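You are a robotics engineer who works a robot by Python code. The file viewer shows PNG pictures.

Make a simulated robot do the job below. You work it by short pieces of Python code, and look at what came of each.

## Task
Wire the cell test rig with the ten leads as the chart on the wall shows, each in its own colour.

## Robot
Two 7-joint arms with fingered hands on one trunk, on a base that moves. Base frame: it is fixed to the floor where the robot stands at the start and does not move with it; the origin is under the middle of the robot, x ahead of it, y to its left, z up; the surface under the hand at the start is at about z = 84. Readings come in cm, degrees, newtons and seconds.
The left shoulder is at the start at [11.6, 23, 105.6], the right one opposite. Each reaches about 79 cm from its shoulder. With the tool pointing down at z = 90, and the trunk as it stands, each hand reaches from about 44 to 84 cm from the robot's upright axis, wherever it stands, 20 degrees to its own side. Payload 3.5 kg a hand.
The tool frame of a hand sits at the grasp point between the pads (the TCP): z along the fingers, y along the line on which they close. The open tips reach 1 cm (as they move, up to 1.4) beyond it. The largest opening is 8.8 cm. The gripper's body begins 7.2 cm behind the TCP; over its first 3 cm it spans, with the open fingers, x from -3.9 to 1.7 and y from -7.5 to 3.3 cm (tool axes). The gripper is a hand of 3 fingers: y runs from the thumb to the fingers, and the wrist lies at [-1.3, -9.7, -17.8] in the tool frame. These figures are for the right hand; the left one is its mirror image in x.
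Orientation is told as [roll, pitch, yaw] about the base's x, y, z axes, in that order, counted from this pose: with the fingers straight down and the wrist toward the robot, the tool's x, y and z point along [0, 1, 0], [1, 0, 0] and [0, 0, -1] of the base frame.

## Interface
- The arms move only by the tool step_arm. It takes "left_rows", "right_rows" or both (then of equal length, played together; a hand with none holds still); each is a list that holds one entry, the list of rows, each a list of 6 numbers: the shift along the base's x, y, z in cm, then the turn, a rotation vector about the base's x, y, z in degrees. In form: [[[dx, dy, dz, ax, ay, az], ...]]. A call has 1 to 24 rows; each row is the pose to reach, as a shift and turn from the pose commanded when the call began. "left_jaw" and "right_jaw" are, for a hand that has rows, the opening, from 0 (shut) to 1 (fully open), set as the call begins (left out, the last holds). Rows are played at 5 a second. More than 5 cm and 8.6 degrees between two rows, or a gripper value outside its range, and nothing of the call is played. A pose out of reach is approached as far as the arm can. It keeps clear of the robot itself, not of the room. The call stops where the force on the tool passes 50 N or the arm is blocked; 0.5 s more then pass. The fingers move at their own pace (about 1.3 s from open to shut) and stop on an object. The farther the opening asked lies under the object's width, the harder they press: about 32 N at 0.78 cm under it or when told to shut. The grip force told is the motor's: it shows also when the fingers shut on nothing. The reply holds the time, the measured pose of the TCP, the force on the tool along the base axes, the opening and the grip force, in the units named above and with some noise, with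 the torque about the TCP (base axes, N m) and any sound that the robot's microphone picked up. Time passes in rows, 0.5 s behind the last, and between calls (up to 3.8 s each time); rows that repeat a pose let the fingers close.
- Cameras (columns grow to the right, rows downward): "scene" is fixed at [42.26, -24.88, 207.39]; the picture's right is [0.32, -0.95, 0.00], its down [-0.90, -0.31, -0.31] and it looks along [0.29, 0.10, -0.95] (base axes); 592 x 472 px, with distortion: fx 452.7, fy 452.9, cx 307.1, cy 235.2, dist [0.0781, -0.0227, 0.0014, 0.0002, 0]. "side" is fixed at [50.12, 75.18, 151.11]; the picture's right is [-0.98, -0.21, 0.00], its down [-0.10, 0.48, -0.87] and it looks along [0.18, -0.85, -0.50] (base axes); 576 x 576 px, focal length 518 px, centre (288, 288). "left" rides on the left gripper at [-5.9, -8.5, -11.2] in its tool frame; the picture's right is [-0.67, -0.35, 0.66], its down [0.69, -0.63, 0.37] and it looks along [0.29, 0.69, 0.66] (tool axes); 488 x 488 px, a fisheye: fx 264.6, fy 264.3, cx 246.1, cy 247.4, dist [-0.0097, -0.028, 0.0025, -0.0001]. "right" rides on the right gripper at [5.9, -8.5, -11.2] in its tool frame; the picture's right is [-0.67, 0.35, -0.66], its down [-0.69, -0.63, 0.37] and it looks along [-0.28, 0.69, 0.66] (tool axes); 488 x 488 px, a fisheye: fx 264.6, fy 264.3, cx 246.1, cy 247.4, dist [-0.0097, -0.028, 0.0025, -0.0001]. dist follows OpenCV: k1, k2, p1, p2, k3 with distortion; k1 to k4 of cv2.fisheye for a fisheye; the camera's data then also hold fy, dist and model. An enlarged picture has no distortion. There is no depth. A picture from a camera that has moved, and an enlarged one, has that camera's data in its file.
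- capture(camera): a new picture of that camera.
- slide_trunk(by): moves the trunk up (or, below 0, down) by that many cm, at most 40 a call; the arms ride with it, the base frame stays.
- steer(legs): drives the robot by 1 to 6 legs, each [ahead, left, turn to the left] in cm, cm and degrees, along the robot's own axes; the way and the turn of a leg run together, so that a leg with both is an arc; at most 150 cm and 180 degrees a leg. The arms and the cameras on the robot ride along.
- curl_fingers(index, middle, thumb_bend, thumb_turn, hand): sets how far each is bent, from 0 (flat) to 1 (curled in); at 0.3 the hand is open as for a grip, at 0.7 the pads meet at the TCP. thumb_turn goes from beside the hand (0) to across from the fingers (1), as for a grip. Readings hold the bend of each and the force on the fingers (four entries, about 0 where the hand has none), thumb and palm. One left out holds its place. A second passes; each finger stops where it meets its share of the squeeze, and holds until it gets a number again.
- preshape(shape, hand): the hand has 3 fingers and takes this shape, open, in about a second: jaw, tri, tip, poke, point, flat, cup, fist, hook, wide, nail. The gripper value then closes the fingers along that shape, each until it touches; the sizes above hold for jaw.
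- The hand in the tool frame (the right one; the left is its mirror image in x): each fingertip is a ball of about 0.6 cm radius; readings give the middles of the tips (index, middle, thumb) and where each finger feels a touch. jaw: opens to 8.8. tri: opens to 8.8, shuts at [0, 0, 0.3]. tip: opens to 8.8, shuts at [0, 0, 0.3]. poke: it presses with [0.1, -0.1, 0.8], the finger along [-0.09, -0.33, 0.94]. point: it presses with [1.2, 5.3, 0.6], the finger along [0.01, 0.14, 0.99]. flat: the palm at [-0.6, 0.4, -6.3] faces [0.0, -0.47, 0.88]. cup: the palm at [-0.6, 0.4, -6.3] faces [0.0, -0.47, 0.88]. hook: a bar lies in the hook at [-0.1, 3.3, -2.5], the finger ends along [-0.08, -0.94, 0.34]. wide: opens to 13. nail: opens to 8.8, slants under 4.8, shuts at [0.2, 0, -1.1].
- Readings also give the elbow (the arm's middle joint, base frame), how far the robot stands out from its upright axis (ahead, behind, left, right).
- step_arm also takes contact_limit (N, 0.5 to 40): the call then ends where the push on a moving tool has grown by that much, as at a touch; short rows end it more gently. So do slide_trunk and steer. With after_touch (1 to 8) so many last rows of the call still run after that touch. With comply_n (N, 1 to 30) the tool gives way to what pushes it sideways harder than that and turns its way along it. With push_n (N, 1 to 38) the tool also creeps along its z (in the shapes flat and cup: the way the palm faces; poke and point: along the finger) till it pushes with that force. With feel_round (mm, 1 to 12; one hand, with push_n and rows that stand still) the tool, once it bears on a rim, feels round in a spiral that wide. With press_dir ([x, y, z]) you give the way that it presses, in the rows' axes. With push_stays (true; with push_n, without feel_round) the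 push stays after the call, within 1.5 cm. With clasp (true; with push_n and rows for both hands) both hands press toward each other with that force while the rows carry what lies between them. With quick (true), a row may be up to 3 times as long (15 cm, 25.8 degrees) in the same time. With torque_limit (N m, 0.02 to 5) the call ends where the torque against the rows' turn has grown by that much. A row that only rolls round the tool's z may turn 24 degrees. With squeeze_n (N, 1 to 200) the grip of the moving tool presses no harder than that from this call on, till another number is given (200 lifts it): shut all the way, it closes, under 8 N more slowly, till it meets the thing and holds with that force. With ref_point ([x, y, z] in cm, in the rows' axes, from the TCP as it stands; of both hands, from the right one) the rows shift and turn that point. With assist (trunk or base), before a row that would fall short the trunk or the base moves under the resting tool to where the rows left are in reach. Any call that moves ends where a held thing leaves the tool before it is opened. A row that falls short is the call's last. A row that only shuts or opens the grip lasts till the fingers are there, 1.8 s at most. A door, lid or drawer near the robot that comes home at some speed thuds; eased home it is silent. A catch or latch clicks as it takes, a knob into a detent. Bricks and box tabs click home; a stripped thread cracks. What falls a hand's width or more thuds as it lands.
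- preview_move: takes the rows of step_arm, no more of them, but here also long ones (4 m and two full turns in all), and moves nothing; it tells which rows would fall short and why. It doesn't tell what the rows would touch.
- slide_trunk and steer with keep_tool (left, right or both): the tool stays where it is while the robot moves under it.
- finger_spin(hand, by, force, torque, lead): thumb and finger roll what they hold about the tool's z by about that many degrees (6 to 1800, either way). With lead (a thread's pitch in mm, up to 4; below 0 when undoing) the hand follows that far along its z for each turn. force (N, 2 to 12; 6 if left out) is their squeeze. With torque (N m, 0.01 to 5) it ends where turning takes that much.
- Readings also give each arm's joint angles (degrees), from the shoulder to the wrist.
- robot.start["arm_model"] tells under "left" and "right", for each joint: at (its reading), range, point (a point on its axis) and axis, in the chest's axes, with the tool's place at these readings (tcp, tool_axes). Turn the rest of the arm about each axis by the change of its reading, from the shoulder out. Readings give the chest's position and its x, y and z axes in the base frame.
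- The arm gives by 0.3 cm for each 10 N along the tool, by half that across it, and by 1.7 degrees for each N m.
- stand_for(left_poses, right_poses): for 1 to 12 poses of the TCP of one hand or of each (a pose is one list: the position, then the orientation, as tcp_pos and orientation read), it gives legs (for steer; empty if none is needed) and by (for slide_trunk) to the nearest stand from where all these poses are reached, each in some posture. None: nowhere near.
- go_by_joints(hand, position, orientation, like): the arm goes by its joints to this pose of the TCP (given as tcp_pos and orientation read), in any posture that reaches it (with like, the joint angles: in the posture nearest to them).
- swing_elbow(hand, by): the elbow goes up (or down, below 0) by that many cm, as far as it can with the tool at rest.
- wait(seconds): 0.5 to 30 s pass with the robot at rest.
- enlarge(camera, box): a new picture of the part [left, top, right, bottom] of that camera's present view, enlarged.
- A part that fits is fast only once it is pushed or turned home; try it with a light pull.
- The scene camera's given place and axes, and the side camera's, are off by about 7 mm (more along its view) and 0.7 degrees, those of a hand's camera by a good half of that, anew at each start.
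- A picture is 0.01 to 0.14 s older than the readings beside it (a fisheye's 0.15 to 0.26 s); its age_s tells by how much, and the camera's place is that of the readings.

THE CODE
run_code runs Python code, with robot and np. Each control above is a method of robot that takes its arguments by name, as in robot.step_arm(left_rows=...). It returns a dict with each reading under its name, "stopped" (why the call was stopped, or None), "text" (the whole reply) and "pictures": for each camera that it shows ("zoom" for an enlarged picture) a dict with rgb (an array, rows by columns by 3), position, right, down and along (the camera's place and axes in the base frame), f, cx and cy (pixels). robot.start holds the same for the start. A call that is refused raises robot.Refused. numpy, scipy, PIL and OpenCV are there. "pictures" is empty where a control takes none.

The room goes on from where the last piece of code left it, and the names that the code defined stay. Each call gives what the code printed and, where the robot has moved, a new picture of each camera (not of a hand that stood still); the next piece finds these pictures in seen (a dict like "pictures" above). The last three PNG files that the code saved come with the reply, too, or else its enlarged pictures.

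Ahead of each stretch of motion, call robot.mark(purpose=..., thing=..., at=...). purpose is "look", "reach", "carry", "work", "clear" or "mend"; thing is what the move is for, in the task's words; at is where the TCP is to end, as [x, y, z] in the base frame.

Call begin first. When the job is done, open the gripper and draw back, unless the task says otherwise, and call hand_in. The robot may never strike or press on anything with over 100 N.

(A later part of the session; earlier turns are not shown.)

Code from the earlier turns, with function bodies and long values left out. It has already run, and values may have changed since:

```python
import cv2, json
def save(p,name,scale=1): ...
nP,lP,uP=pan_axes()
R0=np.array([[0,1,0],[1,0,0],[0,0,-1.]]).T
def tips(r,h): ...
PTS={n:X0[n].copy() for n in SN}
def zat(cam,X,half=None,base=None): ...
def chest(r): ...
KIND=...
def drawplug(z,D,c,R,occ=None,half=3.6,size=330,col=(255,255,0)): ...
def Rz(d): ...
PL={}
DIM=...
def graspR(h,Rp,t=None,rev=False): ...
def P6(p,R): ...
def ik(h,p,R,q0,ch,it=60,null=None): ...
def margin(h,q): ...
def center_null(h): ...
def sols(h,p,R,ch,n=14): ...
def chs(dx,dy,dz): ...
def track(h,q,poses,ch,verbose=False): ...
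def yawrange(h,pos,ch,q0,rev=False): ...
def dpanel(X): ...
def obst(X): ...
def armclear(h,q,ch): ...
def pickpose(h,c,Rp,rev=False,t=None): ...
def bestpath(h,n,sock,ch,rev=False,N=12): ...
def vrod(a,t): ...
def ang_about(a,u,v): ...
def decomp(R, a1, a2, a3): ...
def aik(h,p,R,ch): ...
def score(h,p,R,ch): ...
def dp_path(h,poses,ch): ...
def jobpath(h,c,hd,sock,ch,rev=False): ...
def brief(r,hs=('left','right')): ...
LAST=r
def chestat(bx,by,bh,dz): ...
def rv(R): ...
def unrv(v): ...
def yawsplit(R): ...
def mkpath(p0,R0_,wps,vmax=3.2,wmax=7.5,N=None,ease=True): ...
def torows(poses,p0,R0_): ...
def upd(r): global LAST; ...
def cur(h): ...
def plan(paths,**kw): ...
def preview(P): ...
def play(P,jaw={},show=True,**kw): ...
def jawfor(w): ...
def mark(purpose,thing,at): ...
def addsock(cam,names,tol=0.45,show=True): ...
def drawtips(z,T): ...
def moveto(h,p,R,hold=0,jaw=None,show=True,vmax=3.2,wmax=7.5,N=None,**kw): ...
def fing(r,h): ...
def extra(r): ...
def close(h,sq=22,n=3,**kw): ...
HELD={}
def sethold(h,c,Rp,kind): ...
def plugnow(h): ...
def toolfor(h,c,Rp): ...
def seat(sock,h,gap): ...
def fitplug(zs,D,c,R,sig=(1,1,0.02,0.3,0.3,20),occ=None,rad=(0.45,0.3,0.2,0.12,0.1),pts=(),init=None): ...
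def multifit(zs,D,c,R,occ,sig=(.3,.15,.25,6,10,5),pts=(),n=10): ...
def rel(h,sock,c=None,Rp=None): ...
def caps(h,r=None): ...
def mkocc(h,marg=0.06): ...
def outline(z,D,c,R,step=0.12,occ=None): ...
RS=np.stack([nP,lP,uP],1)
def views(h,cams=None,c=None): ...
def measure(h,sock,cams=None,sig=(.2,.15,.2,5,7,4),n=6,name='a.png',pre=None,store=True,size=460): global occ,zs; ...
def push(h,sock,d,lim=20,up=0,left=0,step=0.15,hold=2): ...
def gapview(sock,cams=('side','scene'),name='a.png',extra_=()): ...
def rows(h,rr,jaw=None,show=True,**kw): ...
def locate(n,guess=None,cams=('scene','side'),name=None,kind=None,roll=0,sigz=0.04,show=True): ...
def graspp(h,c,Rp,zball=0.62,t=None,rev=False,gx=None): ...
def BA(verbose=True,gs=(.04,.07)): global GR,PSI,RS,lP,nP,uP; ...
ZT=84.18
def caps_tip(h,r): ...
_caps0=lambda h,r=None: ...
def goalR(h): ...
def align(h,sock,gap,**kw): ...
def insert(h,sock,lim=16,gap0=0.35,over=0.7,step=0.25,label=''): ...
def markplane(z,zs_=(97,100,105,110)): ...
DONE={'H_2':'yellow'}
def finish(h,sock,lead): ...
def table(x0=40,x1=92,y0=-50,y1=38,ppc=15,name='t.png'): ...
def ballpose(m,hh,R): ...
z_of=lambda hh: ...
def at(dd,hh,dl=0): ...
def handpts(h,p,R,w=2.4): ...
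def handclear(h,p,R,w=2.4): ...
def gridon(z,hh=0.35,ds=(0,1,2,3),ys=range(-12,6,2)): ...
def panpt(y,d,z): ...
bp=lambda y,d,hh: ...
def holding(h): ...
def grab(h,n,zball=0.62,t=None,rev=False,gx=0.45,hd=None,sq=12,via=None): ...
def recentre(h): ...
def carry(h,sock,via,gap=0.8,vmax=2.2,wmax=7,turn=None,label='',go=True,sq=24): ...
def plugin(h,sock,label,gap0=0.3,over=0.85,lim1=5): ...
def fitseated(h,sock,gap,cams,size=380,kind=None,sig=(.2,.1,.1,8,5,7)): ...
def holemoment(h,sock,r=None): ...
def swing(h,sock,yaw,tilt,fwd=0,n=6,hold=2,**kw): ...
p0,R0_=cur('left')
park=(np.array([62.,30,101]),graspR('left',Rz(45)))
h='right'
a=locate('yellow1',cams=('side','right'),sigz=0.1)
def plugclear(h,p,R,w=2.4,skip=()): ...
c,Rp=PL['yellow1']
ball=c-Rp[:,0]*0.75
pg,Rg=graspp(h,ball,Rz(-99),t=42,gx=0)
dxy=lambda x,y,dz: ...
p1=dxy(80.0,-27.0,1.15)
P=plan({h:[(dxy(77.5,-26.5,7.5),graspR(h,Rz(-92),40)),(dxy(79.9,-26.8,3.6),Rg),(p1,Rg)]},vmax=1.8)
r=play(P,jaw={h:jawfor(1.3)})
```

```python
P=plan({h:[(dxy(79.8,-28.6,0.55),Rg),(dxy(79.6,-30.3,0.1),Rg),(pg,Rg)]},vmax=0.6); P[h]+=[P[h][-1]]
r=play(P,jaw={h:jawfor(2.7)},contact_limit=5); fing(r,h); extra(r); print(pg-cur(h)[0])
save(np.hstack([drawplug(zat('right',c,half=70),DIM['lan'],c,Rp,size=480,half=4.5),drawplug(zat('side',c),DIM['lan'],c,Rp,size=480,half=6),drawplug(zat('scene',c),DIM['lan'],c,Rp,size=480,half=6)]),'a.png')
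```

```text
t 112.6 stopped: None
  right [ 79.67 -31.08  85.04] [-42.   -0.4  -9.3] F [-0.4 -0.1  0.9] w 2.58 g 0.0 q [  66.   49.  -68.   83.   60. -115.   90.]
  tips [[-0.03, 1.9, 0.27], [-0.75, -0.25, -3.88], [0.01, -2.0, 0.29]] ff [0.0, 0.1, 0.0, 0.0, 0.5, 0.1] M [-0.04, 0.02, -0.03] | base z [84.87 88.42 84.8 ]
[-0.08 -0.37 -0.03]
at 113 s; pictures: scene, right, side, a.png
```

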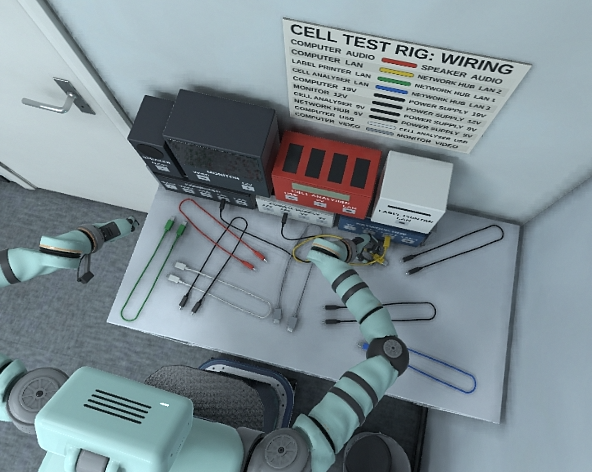

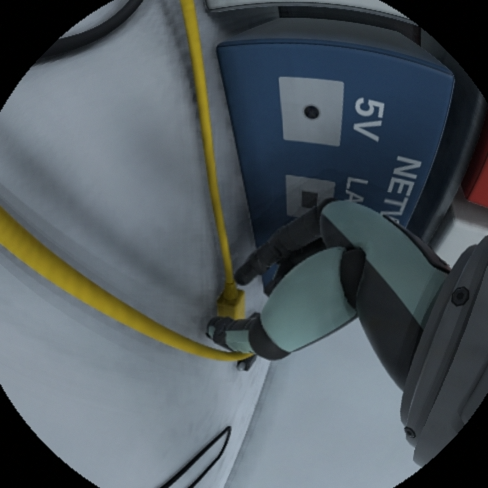

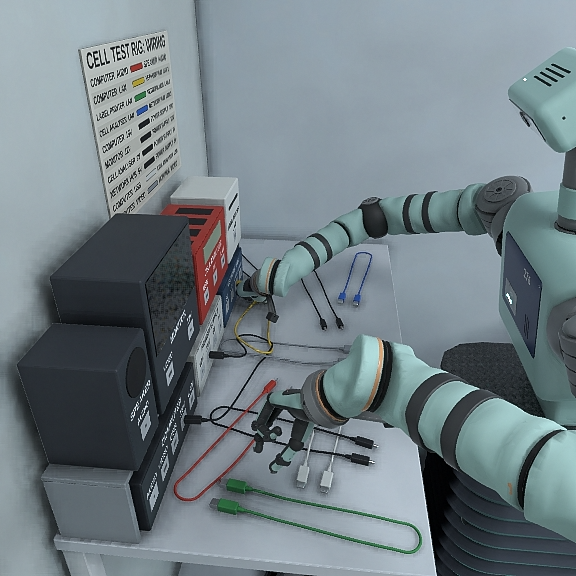

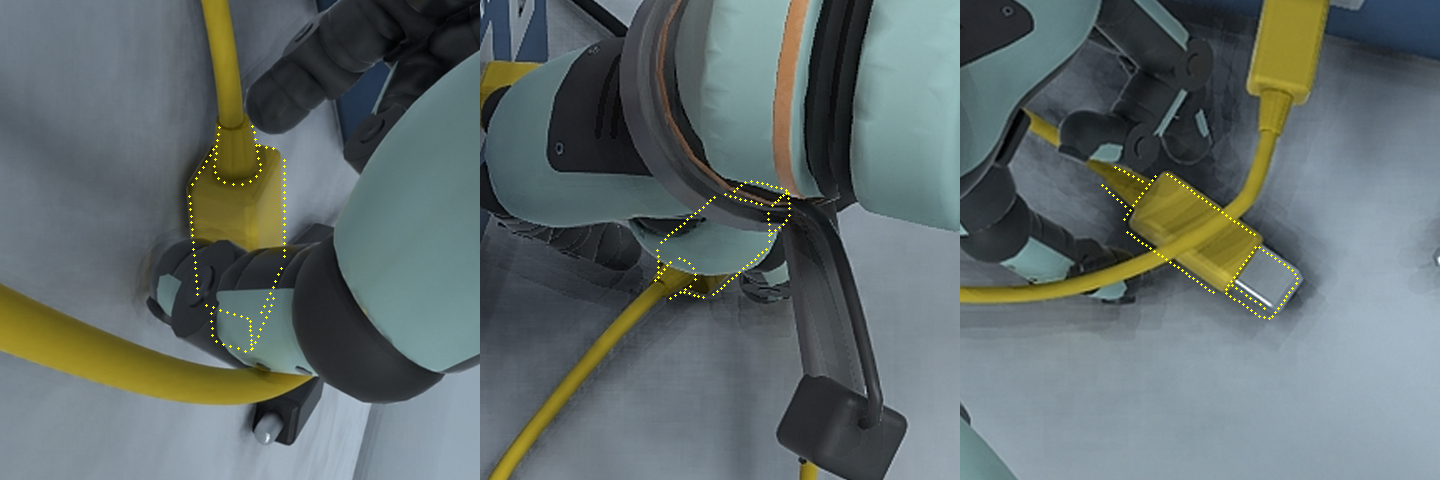

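```python
ball=c-Rp[:,0]*0.55; pg,Rg=graspp(h,ball,Rz(-103),t=42,gx=0,zball=0.66)
r=moveto(h,pg,Rg,N=3,hold=1,contact_limit=5); print(pg-cur(h)[0]); fing(r,h)
r=close(h,12,n=2)
p,R=cur(h); T=tips(r,h); cc=c.copy(); cc[2]=ZT+0.625; sethold(h,cc,Rz(-104),'lan'); recentre(h); print(holding(h),HELD[h]['c'])
measure(h,'C_LAN',cams=['right','scene'],sig=(.3,.2,.1,6,5,6));
```

```text
t 113.9 stopped: None
  right [ 79.48 -31.75  85.06] [-42.    0.3 -13.1] F [-0.2  0.3  1.3] w 2.87 g 0.0 q [  66.   48.  -66.   81.   63. -118.   92.]
[ 0.06  0.1  -0.01]
  tips [[-0.03, 1.9, 0.27], [-0.75, -0.25, -3.88], [-0.05, -2.13, 0.16]] ff [1.5, 0.0, 0.0, 0.0, 0.0, 0.0] M [-0.01, -0.03, 0.03] | base z [84.87 88.45 84.99]
t 114.8 stopped: None
  right [ 79.48 -31.78  85.1 ] [-42.    0.3 -13.1] F [0.2 1.2 2.8] w 0.51 g 6.6 q [  66.   48.  -66.   81.   63. -118.   92.]
  tips [[-0.05, 1.25, 0.48], [-0.75, -0.25, -3.88], [0.05, -1.18, 0.3]] ff [4.1, 0.0, 0.1, 0.0, 1.9, 0.1] M [-0.03, -0.04, 0.04] | base z [84.77 88.49 84.85]
  holding: False span 2.43 skew x,z [-0.1   0.18]
False [-0.24  0.03  0.62]
   fits [(np.float64(0.74), [0.14, 0.02, 0.07, 3.0, 0.93, -3.71]), (np.float64(0.74), [0.14, 0.02, 0.07, 3.06, 0.93, -3.7]), (np.float64(0.73), [0.14, 0.02, 0.07, 3.16, 0.99, -3.62])]
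  tip to C_LAN (in,left,up) [ -6.99 -43.84  -3.35] plug roll/pitch(down+)/yaw [   2.97    1.02 -113.41]
at 115 s; pictures: scene, right, side, a.png
```

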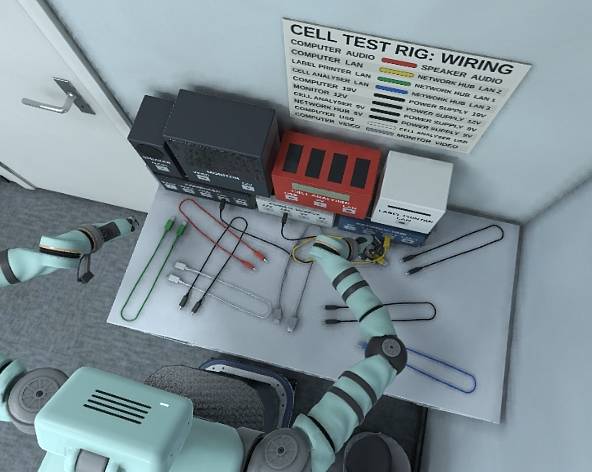

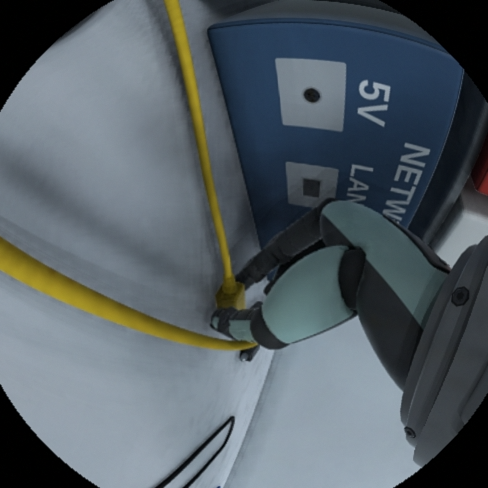

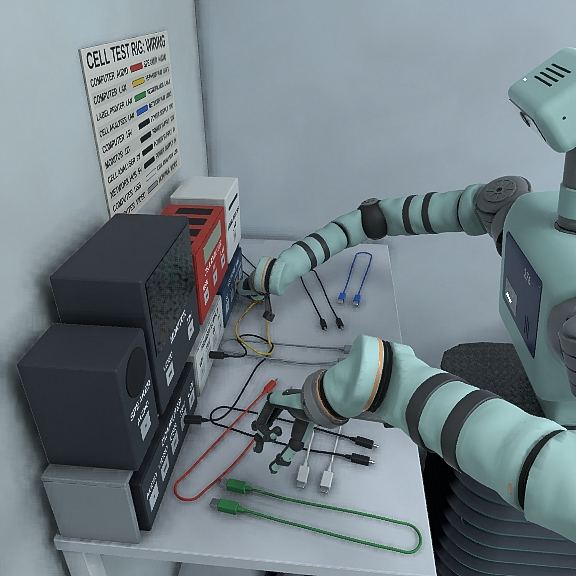

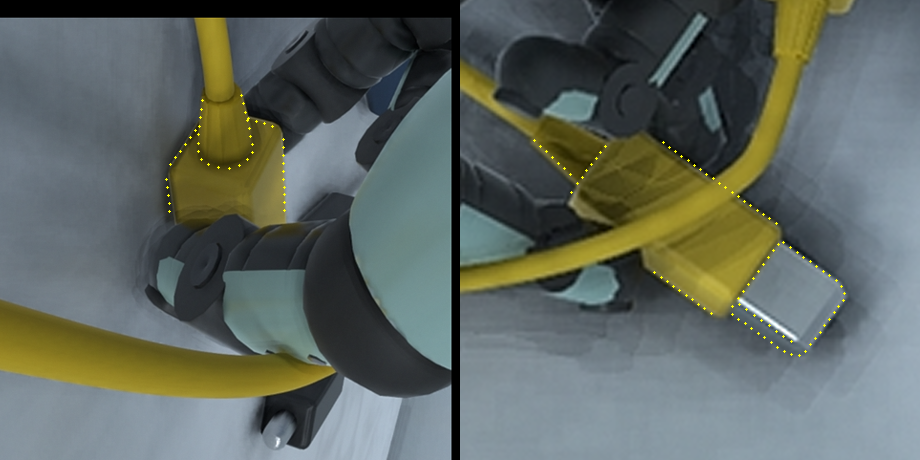

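```python
r=rows(h,[[0,0,0.1],[0,0,0.15],[0,0,0.15]],jaw=0.0,squeeze_n=24); fing(r,h)
if holding(h):
    p0=cur(h)[0]
    if carry(h,'C_LAN',[(p0+[-0.3,4.5,1.2],0.02),((77,-20,92.5),0.18),((73.5,-6,95),0.62),((74.3,6,91.5),0.95)],vmax=2.4,label='yellow lead to COMPUTER LAN'):
        measure(h,'C_LAN',cams=['right','side','scene','left'],size=380,sig=(.3,.2,.2,6,8,8),n=8);
```

```text
t 115.9 stopped: None
  right [ 79.63 -31.88  85.05] [-42.    0.4 -13. ] F [0.  0.1 0.2] w 0.2 g 10.8 q [  66.   48.  -66.   81.   63. -118.   92.]
  F in panel axes [0.01 0.1  0.2 ]
  tips [[-0.01, 0.95, 0.4], [-0.75, -0.18, -4.77], [-0.04, -1.18, 0.16]] ff [12.6, 0.0, 0.0, 0.0, 12.6, 0.0] M [0.0, 0.04, 0.02] | base z [84.75 89.1  84.97]
  holding: True span 2.13 skew x,z [0.03 0.24]
25 every row is in reach hand clear 0.5
t 122.1 stopped: None
  right [76.9   8.57 88.53] [-42.9   3.4 100.5] F [0.4 0.  0.3] w 0.12 g 10.8 q [ 81.  31. -78.  83.  62. -37. -16.]
  tips [[0.06, 0.88, 0.43], [-0.62, -0.07, -4.96], [-0.06, -1.14, 0.31]] ff [14.4, 0.1, 0.1, 0.0, 14.3, 0.0] M [-0.01, 0.0, -0.03] | base z [88.12 92.58 88.41]
  holding: True span 2.02 skew x,z [0.12 0.12]
   fits [(np.float64(0.67), [-0.02, -0.03, -0.1, -0.06, -1.0, 4.84]), (np.float64(0.67), [-0.02, -0.03, -0.1, -0.02, -1.0, 4.9]), (np.float64(0.66), [-0.02, -0.03, -0.1, -0.03, -1.0, 4.93])]
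  tip to C_LAN (in,left,up) [-0.73  0.16  0.09] plug roll/pitch(down+)/yaw [-0.16 -1.11  5.04]
at 122 s; pictures: scene, right, side, a.png
```

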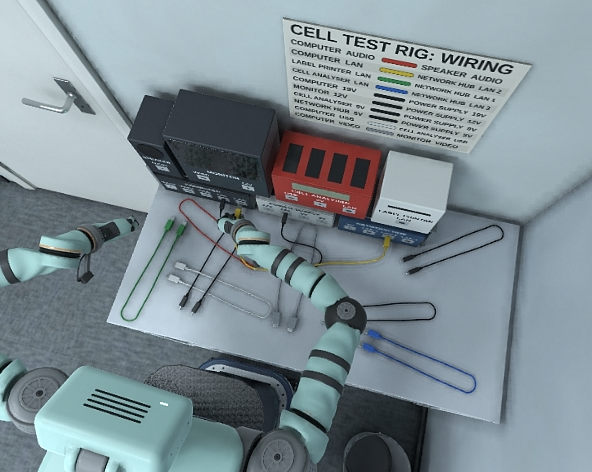

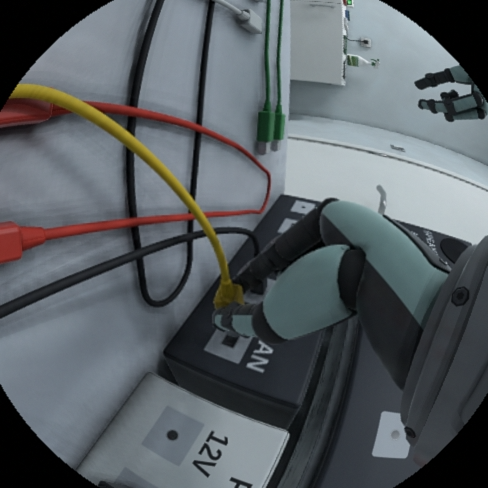

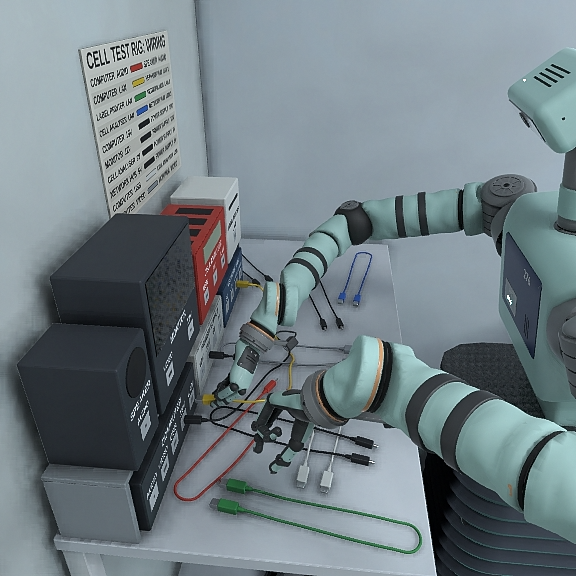

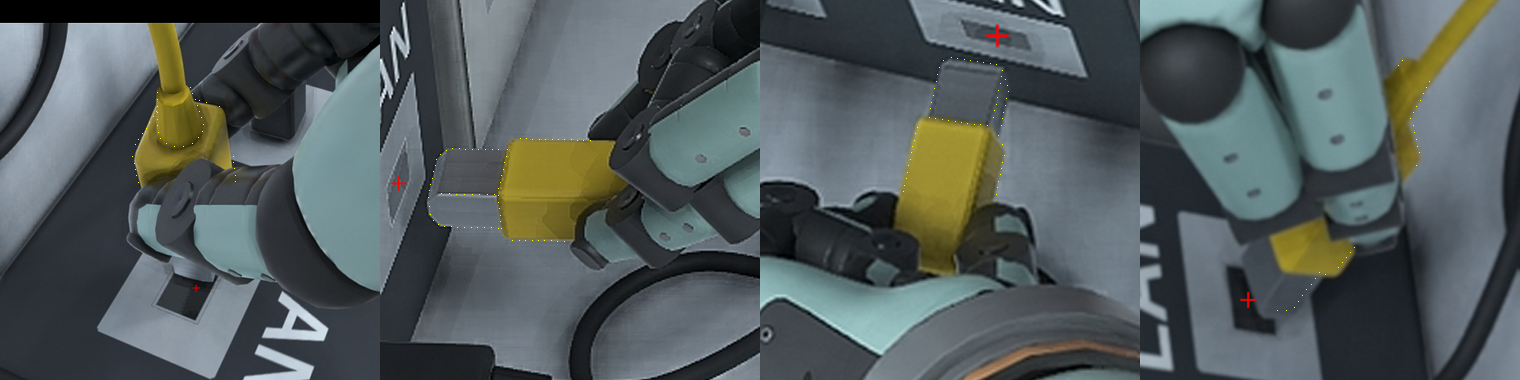

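```python
def plugin(h,sock,label,gap0=0.3,over=0.85,lim1=5,yaw=8,down=0.12):
    L=DIM[HELD[h]['kind']]['L']; Rg=goalR(h)
    mark('work',label,toolfor(h,seat(sock,h,-L),Rg)[0])
    p1,R1=toolfor(h,seat(sock,h,gap0),Rg); ps=mkpath(*cur(h),[(p1,R1)],vmax=0.5,wmax=3,ease=False); ps+=[ps[-1]]
    d1=gap0+max(0.45,L-0.52); n=int(np.ceil(d1/0.25)); ps+=[(p1+nP*d1*(i+1)/n,R1) for i in range(n)]
    r=play({h:ps},contact_limit=lim1,show=False); F=np.array(r[h+'_wrist_force'])@RS; e=rel(h,sock); print('  entry F',F,r['stopped'])
    if (r['stopped'] and e[0]<0.33) or (F[0]<-3.5 and e[0]<0.3): print('  NOT ENTERED'); fing(r,h); return False
    d2=L+over-e[0]; n=int(np.ceil(d2/0.2)); p0=cur(h)[0]; S=PTS[sock]; sg=1 if (cur(h)[1][:,1]@lP)>0 else -1; rr=[]
    for i in range(n):
        f=(i+1)/n; w=uP*yaw*sg*f; rr.append(np.r_[S+unrv(w)@(p0+nP*d2*f*0.35-S)-p0+nP*d2*f*0.65-uP*down*f,w])
    r=rows(h,rr+[rr[-1]]*2,contact_limit=26); fing(r,h); rel(h,sock); print('  moment at hole',holemoment(h,sock))
    return 'snap' in r['text']
ok=plugin(h,'C_LAN','yellow lead into COMPUTER LAN'); print(ok)
a=gapview('C_LAN',('left','side','scene'))
if ok: finish(h,'C_LAN','yellow')
save(a,'a.png')
```

```text
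tip to C_LAN (in,left,up) [ 0.03  0.21 -0.17] plug roll/pitch(down+)/yaw [ 0.14  0.29 -0.14]
  entry F [-2.57  0.46 -0.2 ] stopped in row 8 (right hand): the force on the tool changed by as much as was asked; the commanded pose now lies on the row's line, as far along as the tool got
  NOT ENTERED
  tips [[0.1, 0.93, 0.41], [-0.62, -0.07, -4.96], [-0.16, -1.05, 0.27]] ff [23.1, 0.0, 0.0, 0.1, 23.3, 0.0] M [-0.01, 0.0, 0.05] | base z [87.93 92.47 88.31]
False
at 124 s; pictures: scene, right, side, a.png
```

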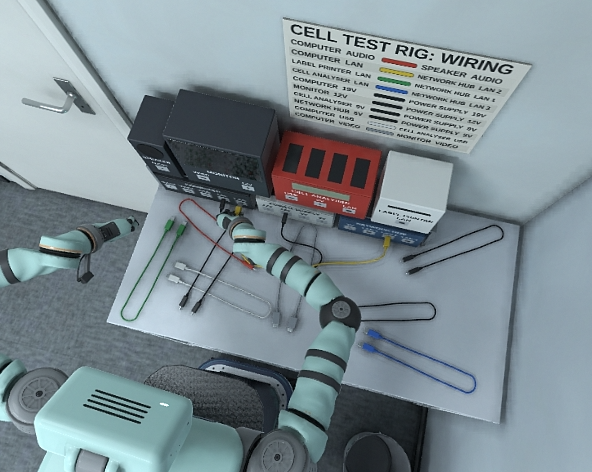

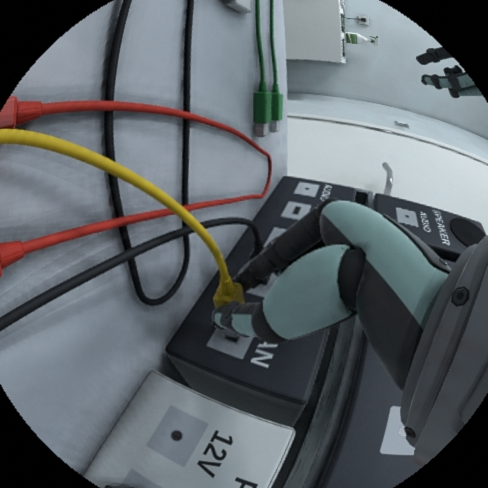

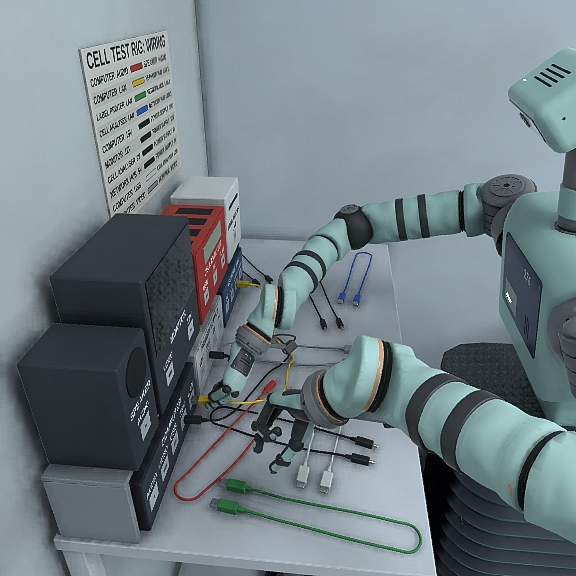

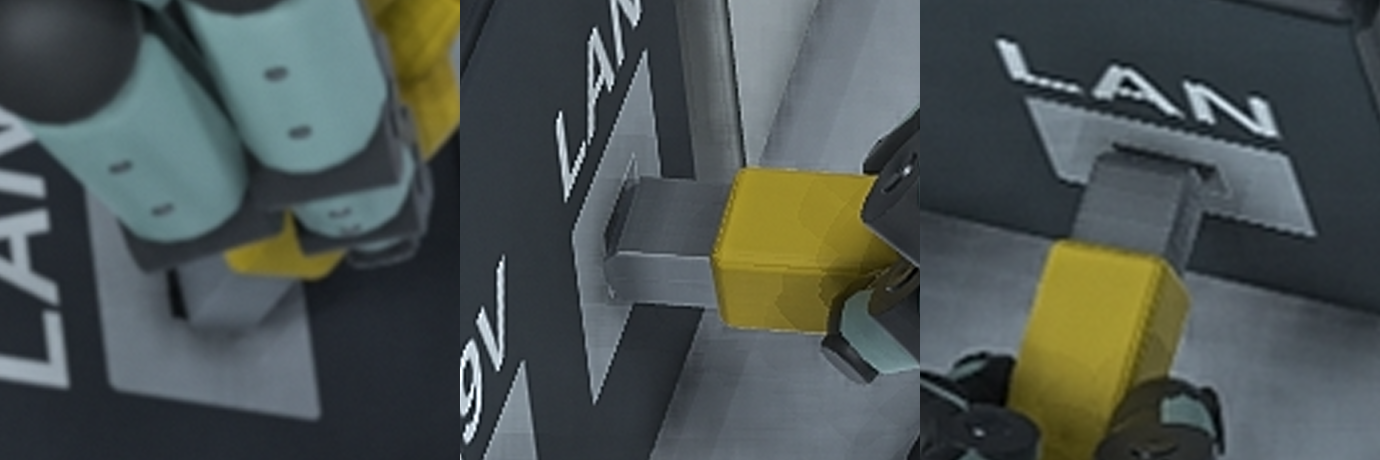

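```python
def enter(h,sock,lim1=5,back=0.0):
    L=DIM[HELD[h]['kind']]['L']; e=rel(h,sock); cor_=-lP*e[1]-uP*e[2]; d1=max(0.45,L-0.52)-e[0]+back; n=int(np.ceil(d1/0.22))
    rr=([-nP*back] if back else [])+[cor_-nP*back]*2+[cor_+nP*(d1*(i+1)/n-back) for i in range(n)]
    r=rows(h,rr,show=False,contact_limit=lim1); F=np.array(r[h+'_wrist_force'])@RS; e=rel(h,sock); print('  entry F',F,r['stopped'])
    if (r['stopped'] and e[0]<0.33) or (F[0]<-3.5 and e[0]<0.3): print('  NOT ENTERED'); fing(r,h); return False
    return True
def home(h,sock,over=0.85,yaw=8,down=0.12):
    L=DIM[HELD[h]['kind']]['L']; e=rel(h,sock)
    d2=L+over-e[0]; n=int(np.ceil(d2/0.2)); p0=cur(h)[0]; S=PTS[sock]; sg=1 if (cur(h)[1][:,1]@lP)>0 else -1; rr=[]
    for i in range(n):
        f=(i+1)/n; w=uP*yaw*sg*f; rr.append(np.r_[S+unrv(w)@(p0+nP*d2*f*0.35-S)-p0+nP*d2*f*0.65-uP*down*f,w])
    r=rows(h,rr+[rr[-1]]*2,contact_limit=26); fing(r,h); rel(h,sock); print('  moment at hole',holemoment(h,sock))
    return 'snap' in r['text']
def plugin(h,sock,label,gap0=0.22,**kw):
    L=DIM[HELD[h]['kind']]['L']; Rg=goalR(h)
    mark('work',label,toolfor(h,seat(sock,h,-L),Rg)[0])
    p1,R1=toolfor(h,seat(sock,h,gap0+0.2),Rg); ps=mkpath(*cur(h),[(p1,R1)],vmax=0.5,wmax=3,ease=False)+[(p1+nP*0.2,R1)]
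    r=play({h:ps},contact_limit=4,show=False)
    return enter(h,sock) and home(h,sock,**kw)
measure(h,'C_LAN',cams=['right','side','scene','left'],size=380,name='b.png')
ok=enter(h,'C_LAN',back=0.3) and home(h,'C_LAN'); print(ok)
a=gapview('C_LAN',('left','side','scene'))
if ok: finish(h,'C_LAN','yellow')
save(a,'a.png')
```

```text
fits [(np.float64(0.73), [-0.01, -0.03, 0.09, -3.09, -2.08, 0.19]), (np.float64(0.73), [-0.01, -0.03, 0.09, -3.0, -2.05, 0.16]), (np.float64(0.73), [-0.01, -0.03, 0.09, -3.12, -2.06, 0.19])]
  tip to C_LAN (in,left,up) [0.02 0.19 0.02] plug roll/pitch(down+)/yaw [-2.95 -1.78  0.1 ]
  tip to C_LAN (in,left,up) [0.02 0.19 0.02] plug roll/pitch(down+)/yaw [-2.95 -1.78  0.1 ]
  tip to C_LAN (in,left,up) [ 0.07 -0.04  0.05] plug roll/pitch(down+)/yaw [-2.95 -1.68  0.09]
  entry F [-3.57  0.46 -0.9 ] stopped in row 8 (right hand): the force on the tool changed by as much as was asked; the commanded pose now lies on the row's line, as far along as the tool got
  NOT ENTERED
  tips [[0.12, 0.98, 0.47], [-0.71, -0.2, -5.01], [-0.07, -1.02, 0.33]] ff [21.7, 0.0, 0.0, 0.0, 21.4, 0.1] M [0.01, 0.02, 0.0] | base z [87.9  92.61 88.23]
False
at 127 s; pictures: scene, side, b.png, a.png
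```

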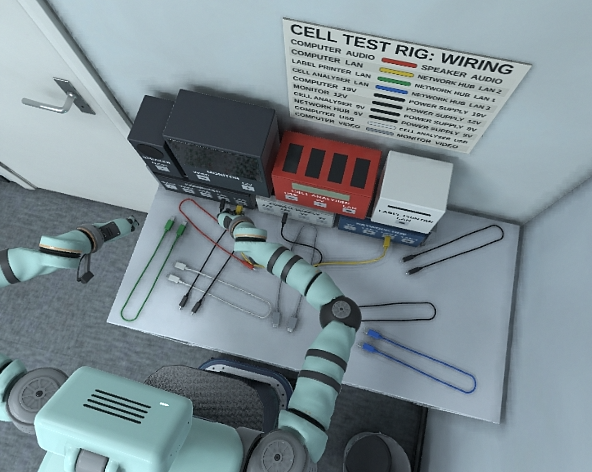

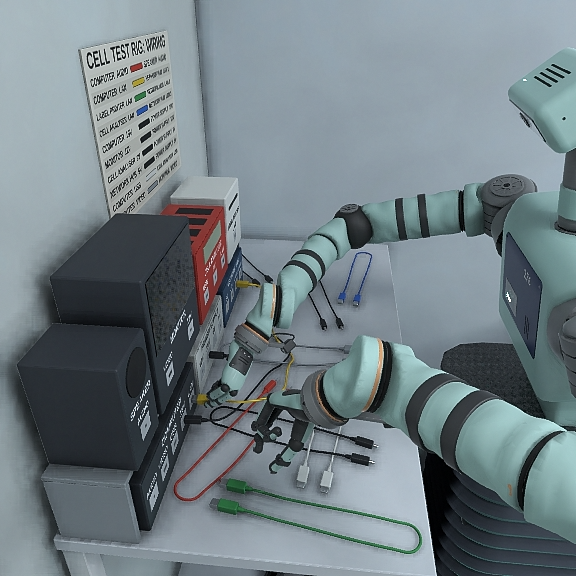

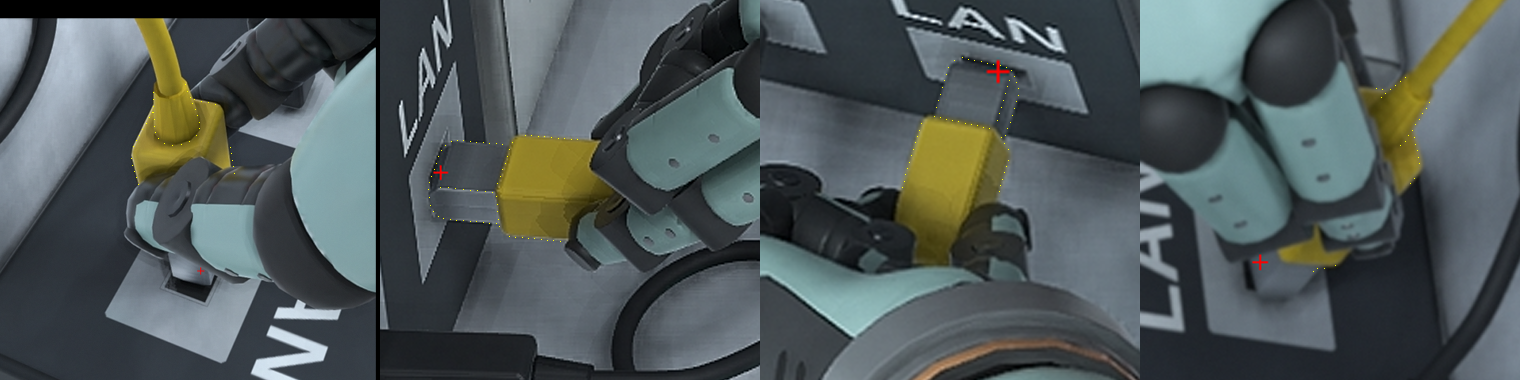

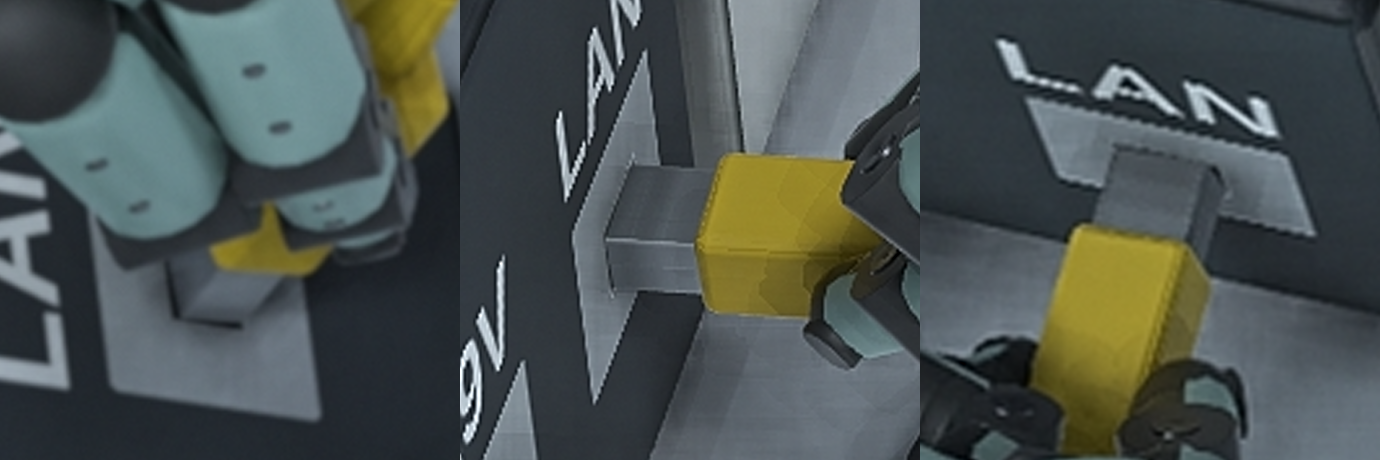

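```python
c_,R_=measure(h,'C_LAN',cams=['right','side','scene','left'],size=380,name='b.png')
zz=zat('right',PTS['C_LAN']-nP*0.3); zl=zat('left',PTS['C_LAN']-nP*0.3)
save(np.hstack([cv2.resize(zz['rgb'][144:344,144:344],None,fx=2.5,fy=2.5,interpolation=cv2.INTER_CUBIC),cv2.resize(zl['rgb'][194:294,194:294],None,fx=5,fy=5,interpolation=cv2.INTER_CUBIC)]),'a.png')
```

```text
fits [(np.float64(0.64), [0.18, 0.02, -0.01, 0.42, -0.18, 0.8]), (np.float64(0.6), [0.19, -0.0, -0.05, 0.49, -1.32, 1.57]), (np.float64(0.6), [0.19, -0.0, -0.05, 0.43, -1.29, 1.55])]
  tip to C_LAN (in,left,up) [0.25 0.02 0.04] plug roll/pitch(down+)/yaw [-2.55 -1.83  0.9 ]
at 127 s; pictures: b.png, a.png
```

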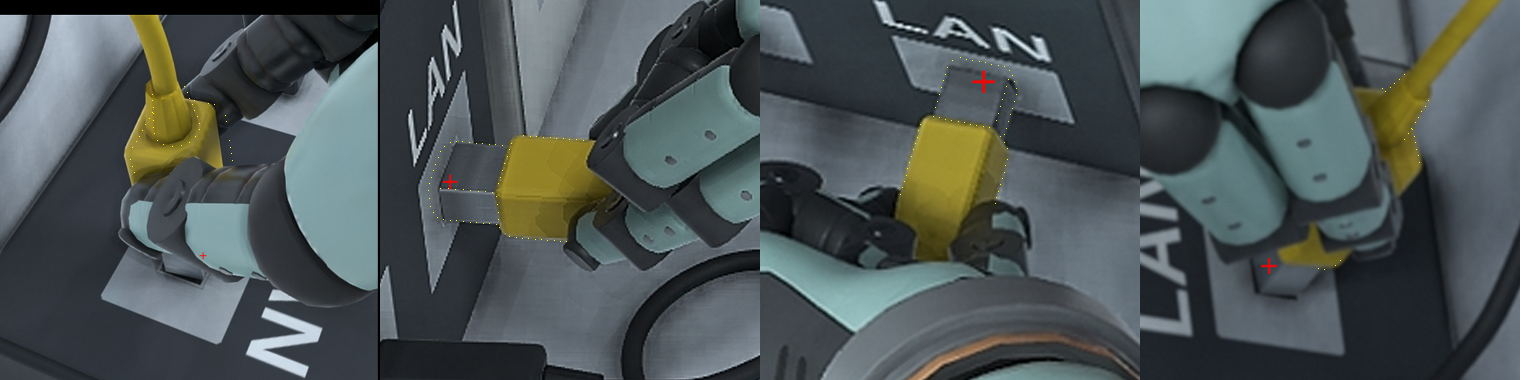

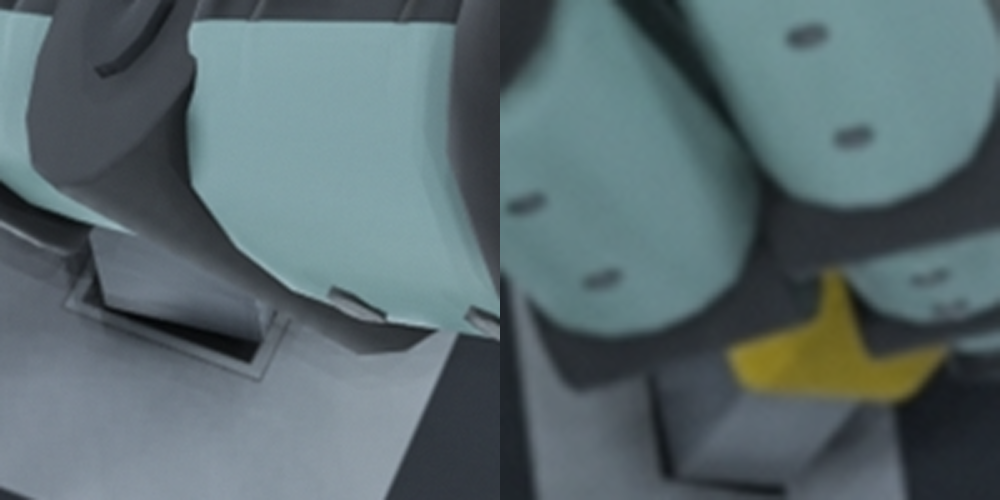

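```python
def twist(h,sock,roll,fwd,n=4,**kw):
    p0=cur(h)[0]; S=PTS[sock]; rr=[]
    for i in range(n):
        f=min(1,(i+1)/(n-1)); w=nP*roll*f; rr.append(np.r_[S+unrv(w)@(p0-S)-p0+nP*fwd*((i+1)/n)**2,w])
    r=rows(h,rr,**kw); rel(h,sock); return r
r=twist(h,'C_LAN',6,0.6,n=5,contact_limit=7)
e=rel(h,'C_LAN'); ok=e[0]>0.6 and home(h,'C_LAN')
a=gapview('C_LAN',('left','side','scene'))
if ok: finish(h,'C_LAN','yellow')
save(a,'a.png')
```

```text
t 128.0 stopped: None
  right [78.21  8.88 88.35] [-41.5  -2.6  95.6] F [-5.2  0.1  0.2] w 0.0 g 23.9 q [ 79.  30. -75.  79.  59. -34. -13.]
  F in panel axes [-5.16  0.62  0.2 ]
  tip to C_LAN (in,left,up) [0.79 0.08 0.02] plug roll/pitch(down+)/yaw [ 3.15 -2.04  0.91]
  tip to C_LAN (in,left,up) [0.79 0.08 0.02] plug roll/pitch(down+)/yaw [ 3.15 -2.04  0.91]
  tip to C_LAN (in,left,up) [0.79 0.08 0.02] plug roll/pitch(down+)/yaw [ 3.15 -2.04  0.91]
t 130.0 stopped: None
  right [79.34  8.73 88.47] [-41.4  -3.3 103.7] F [-18.8  -0.4   2.4] w 0.1 g 24.3 q [ 83.  30. -82.  72.  88. -23. -45.]
  > heard: snap
  F in panel axes [-18.75   1.48   2.4 ]
  tips [[0.11, 1.12, 0.46], [-0.71, -0.2, -5.01], [0.4, -0.88, 0.27]] ff [29.9, 0.1, 0.0, 0.1, 28.1, 0.0] M [-0.03, 0.06, 0.06] | base z [88.12 92.68 87.95]
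  tip to C_LAN (in,left,up) [1.85 0.34 0.14] plug roll/pitch(down+)/yaw [ 3.85 -1.95  8.99]
  moment at hole [-3.4   4.97 -1.14]
  pull [2.53 3.16 1.6 ] moved [-0.41 -0.14 -0.14]
t 132.9 stopped: None
  right [78.94  8.58 88.25] [-41.6  -3.3 103.4] F [-0.3  0.4 -0.9] w 2.75 g 0.1 q [ 83.  32. -82.  75.  81. -23. -39.]
at 133 s; pictures: scene, right, side, a.png
```

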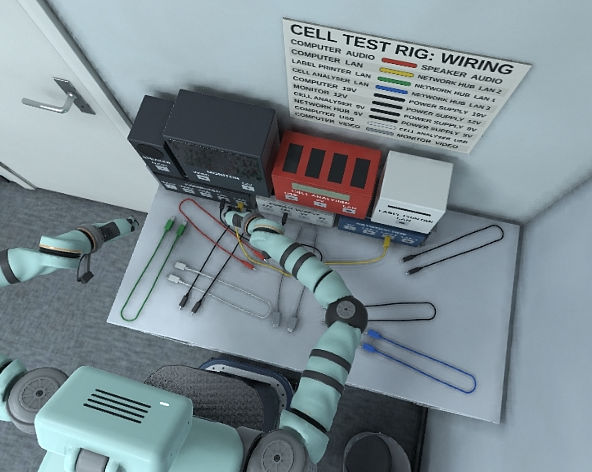

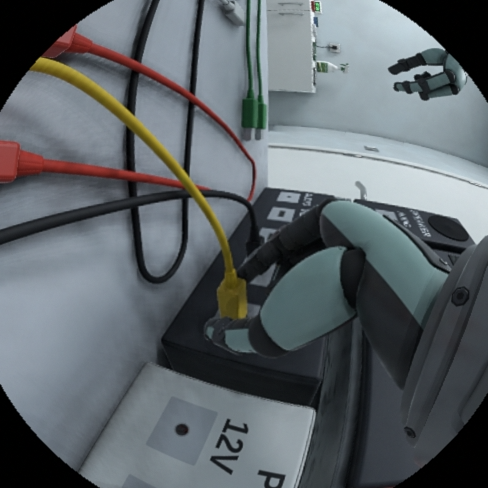

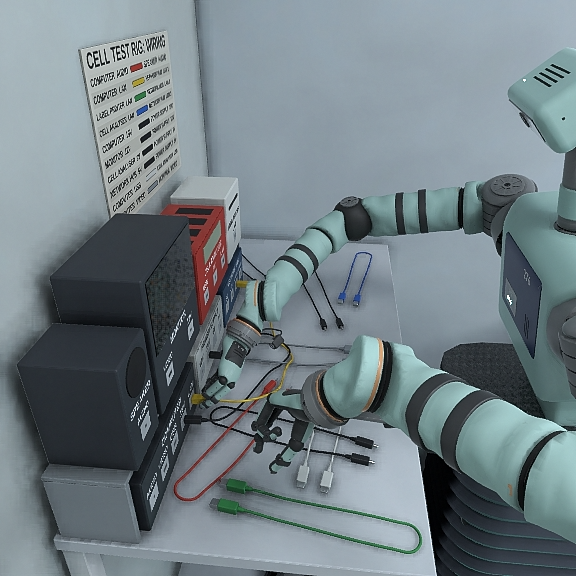

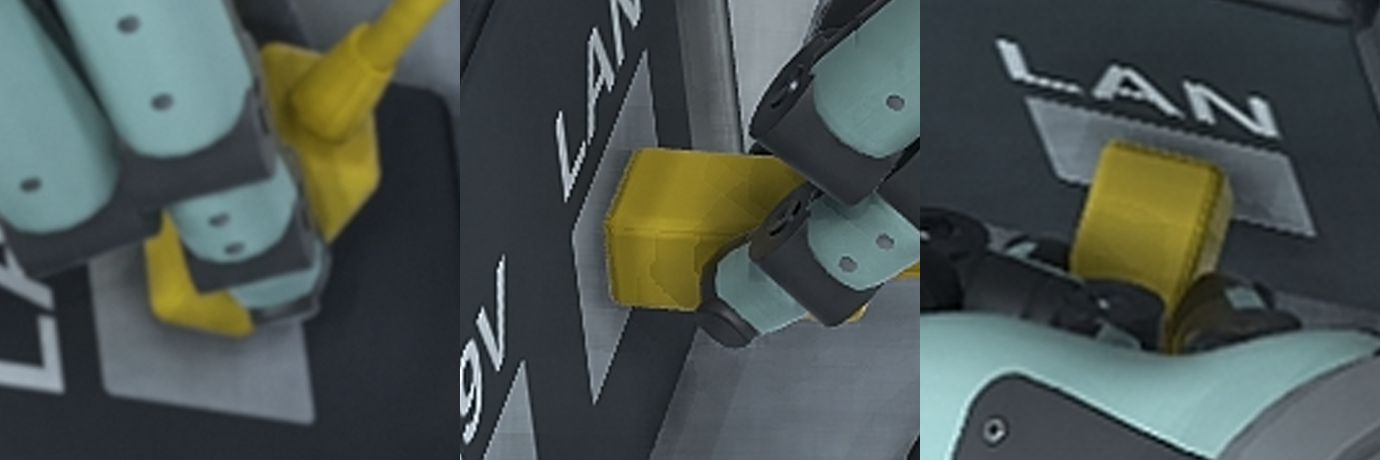

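```python
a=locate('green2',cams=('scene','side','left')); b=locate('green1',cams=('scene','side','left')); save(np.vstack([a,b]),'b.png')
def approach(h,n,via,t=None,hd=None,hover=3.0,w=None,label='',first=None,other=None,turn=0,vmax=3.0,rev=False,go=True):
    c,Rp=PL[n]; pg,Rg=graspp(h,c,Rp if hd is None else Rz(hd),t=t,rev=rev); p0,R0_=cur(h)
    y0,t0_=yawsplit(R0_); y1,t1=yawsplit(Rg); dy=(y1-y0+180)%360-180
    if turn and np.sign(dy)!=turn: dy+=360*turn
    wps=[(p0-R0_[:,2]*3-nP*1.2,R0_,0)] if first is None else list(first); fp=0
    for p,f in via: wps.append((np.array(p,float),Rz(y0+dy*f)@unrv(t0_+(t1-t0_)*f)@R0,dy*(f-fp))); fp=f
    wps.append((pg+[0,0,hover],Rg,dy*(1-fp))); paths={h:wps}; paths.update(other or {})
    P=plan(paths,vmax=vmax); P={k:v+[v[-1]] for k,v in P.items()}
    txt=preview({k:v+[(pg,Rg) if k==h else v[-1]] for k,v in P.items()}); w=w or DIM[KIND[n[:-1]]]['w']+1.2
    print(len(P[h]),txt.split('\n')[0],'| clear',min(handclear(h,p,R,w).min() for p,R in P[h][2:]),min(plugclear(h,p,R,w).min() for p,R in P[h][4:]),'at grasp',handclear(h,pg,Rg,w).min(),plugclear(h,pg,Rg,w).min())
    if not go or not txt.startswith('every row'): print(txt); return False
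    mark('reach',label,pg); r=play(P,jaw={h:jawfor(w)}); extra(r); return not r['stopped']
h='right'
if approach(h,'green2',[((71,17,93),0.7)],label='green lead, first plug'):
    save(locate('green2',cams=('right','left','side')),'a.png')
```

```text
green2 [68.8  23.07 84.8 ] [ 0.94 -0.28 -3.02] 0.57 d panel [10.84]
green1 [69.01 26.89 84.8 ] [-0.5   0.57 -3.28] 0.6 d panel [10.25]
11 every row is in reach | clear 5.6 5.1 at grasp 10.1 9.0
t 135.4 stopped: None
  right [68.07 23.13 88.03] [-30.1   0.6  87. ] F [-0.1 -0.1 -0.1] w 2.73 g 0.0 q [ 88.   4. -77.  67.  61. -54.  17.]
green2 [68.8  23.08 84.8 ] [ 0.57 -0.03 -3.29] 0.49 d panel [10.84]
at 135 s; pictures: scene, right, side, b.png, a.png
```

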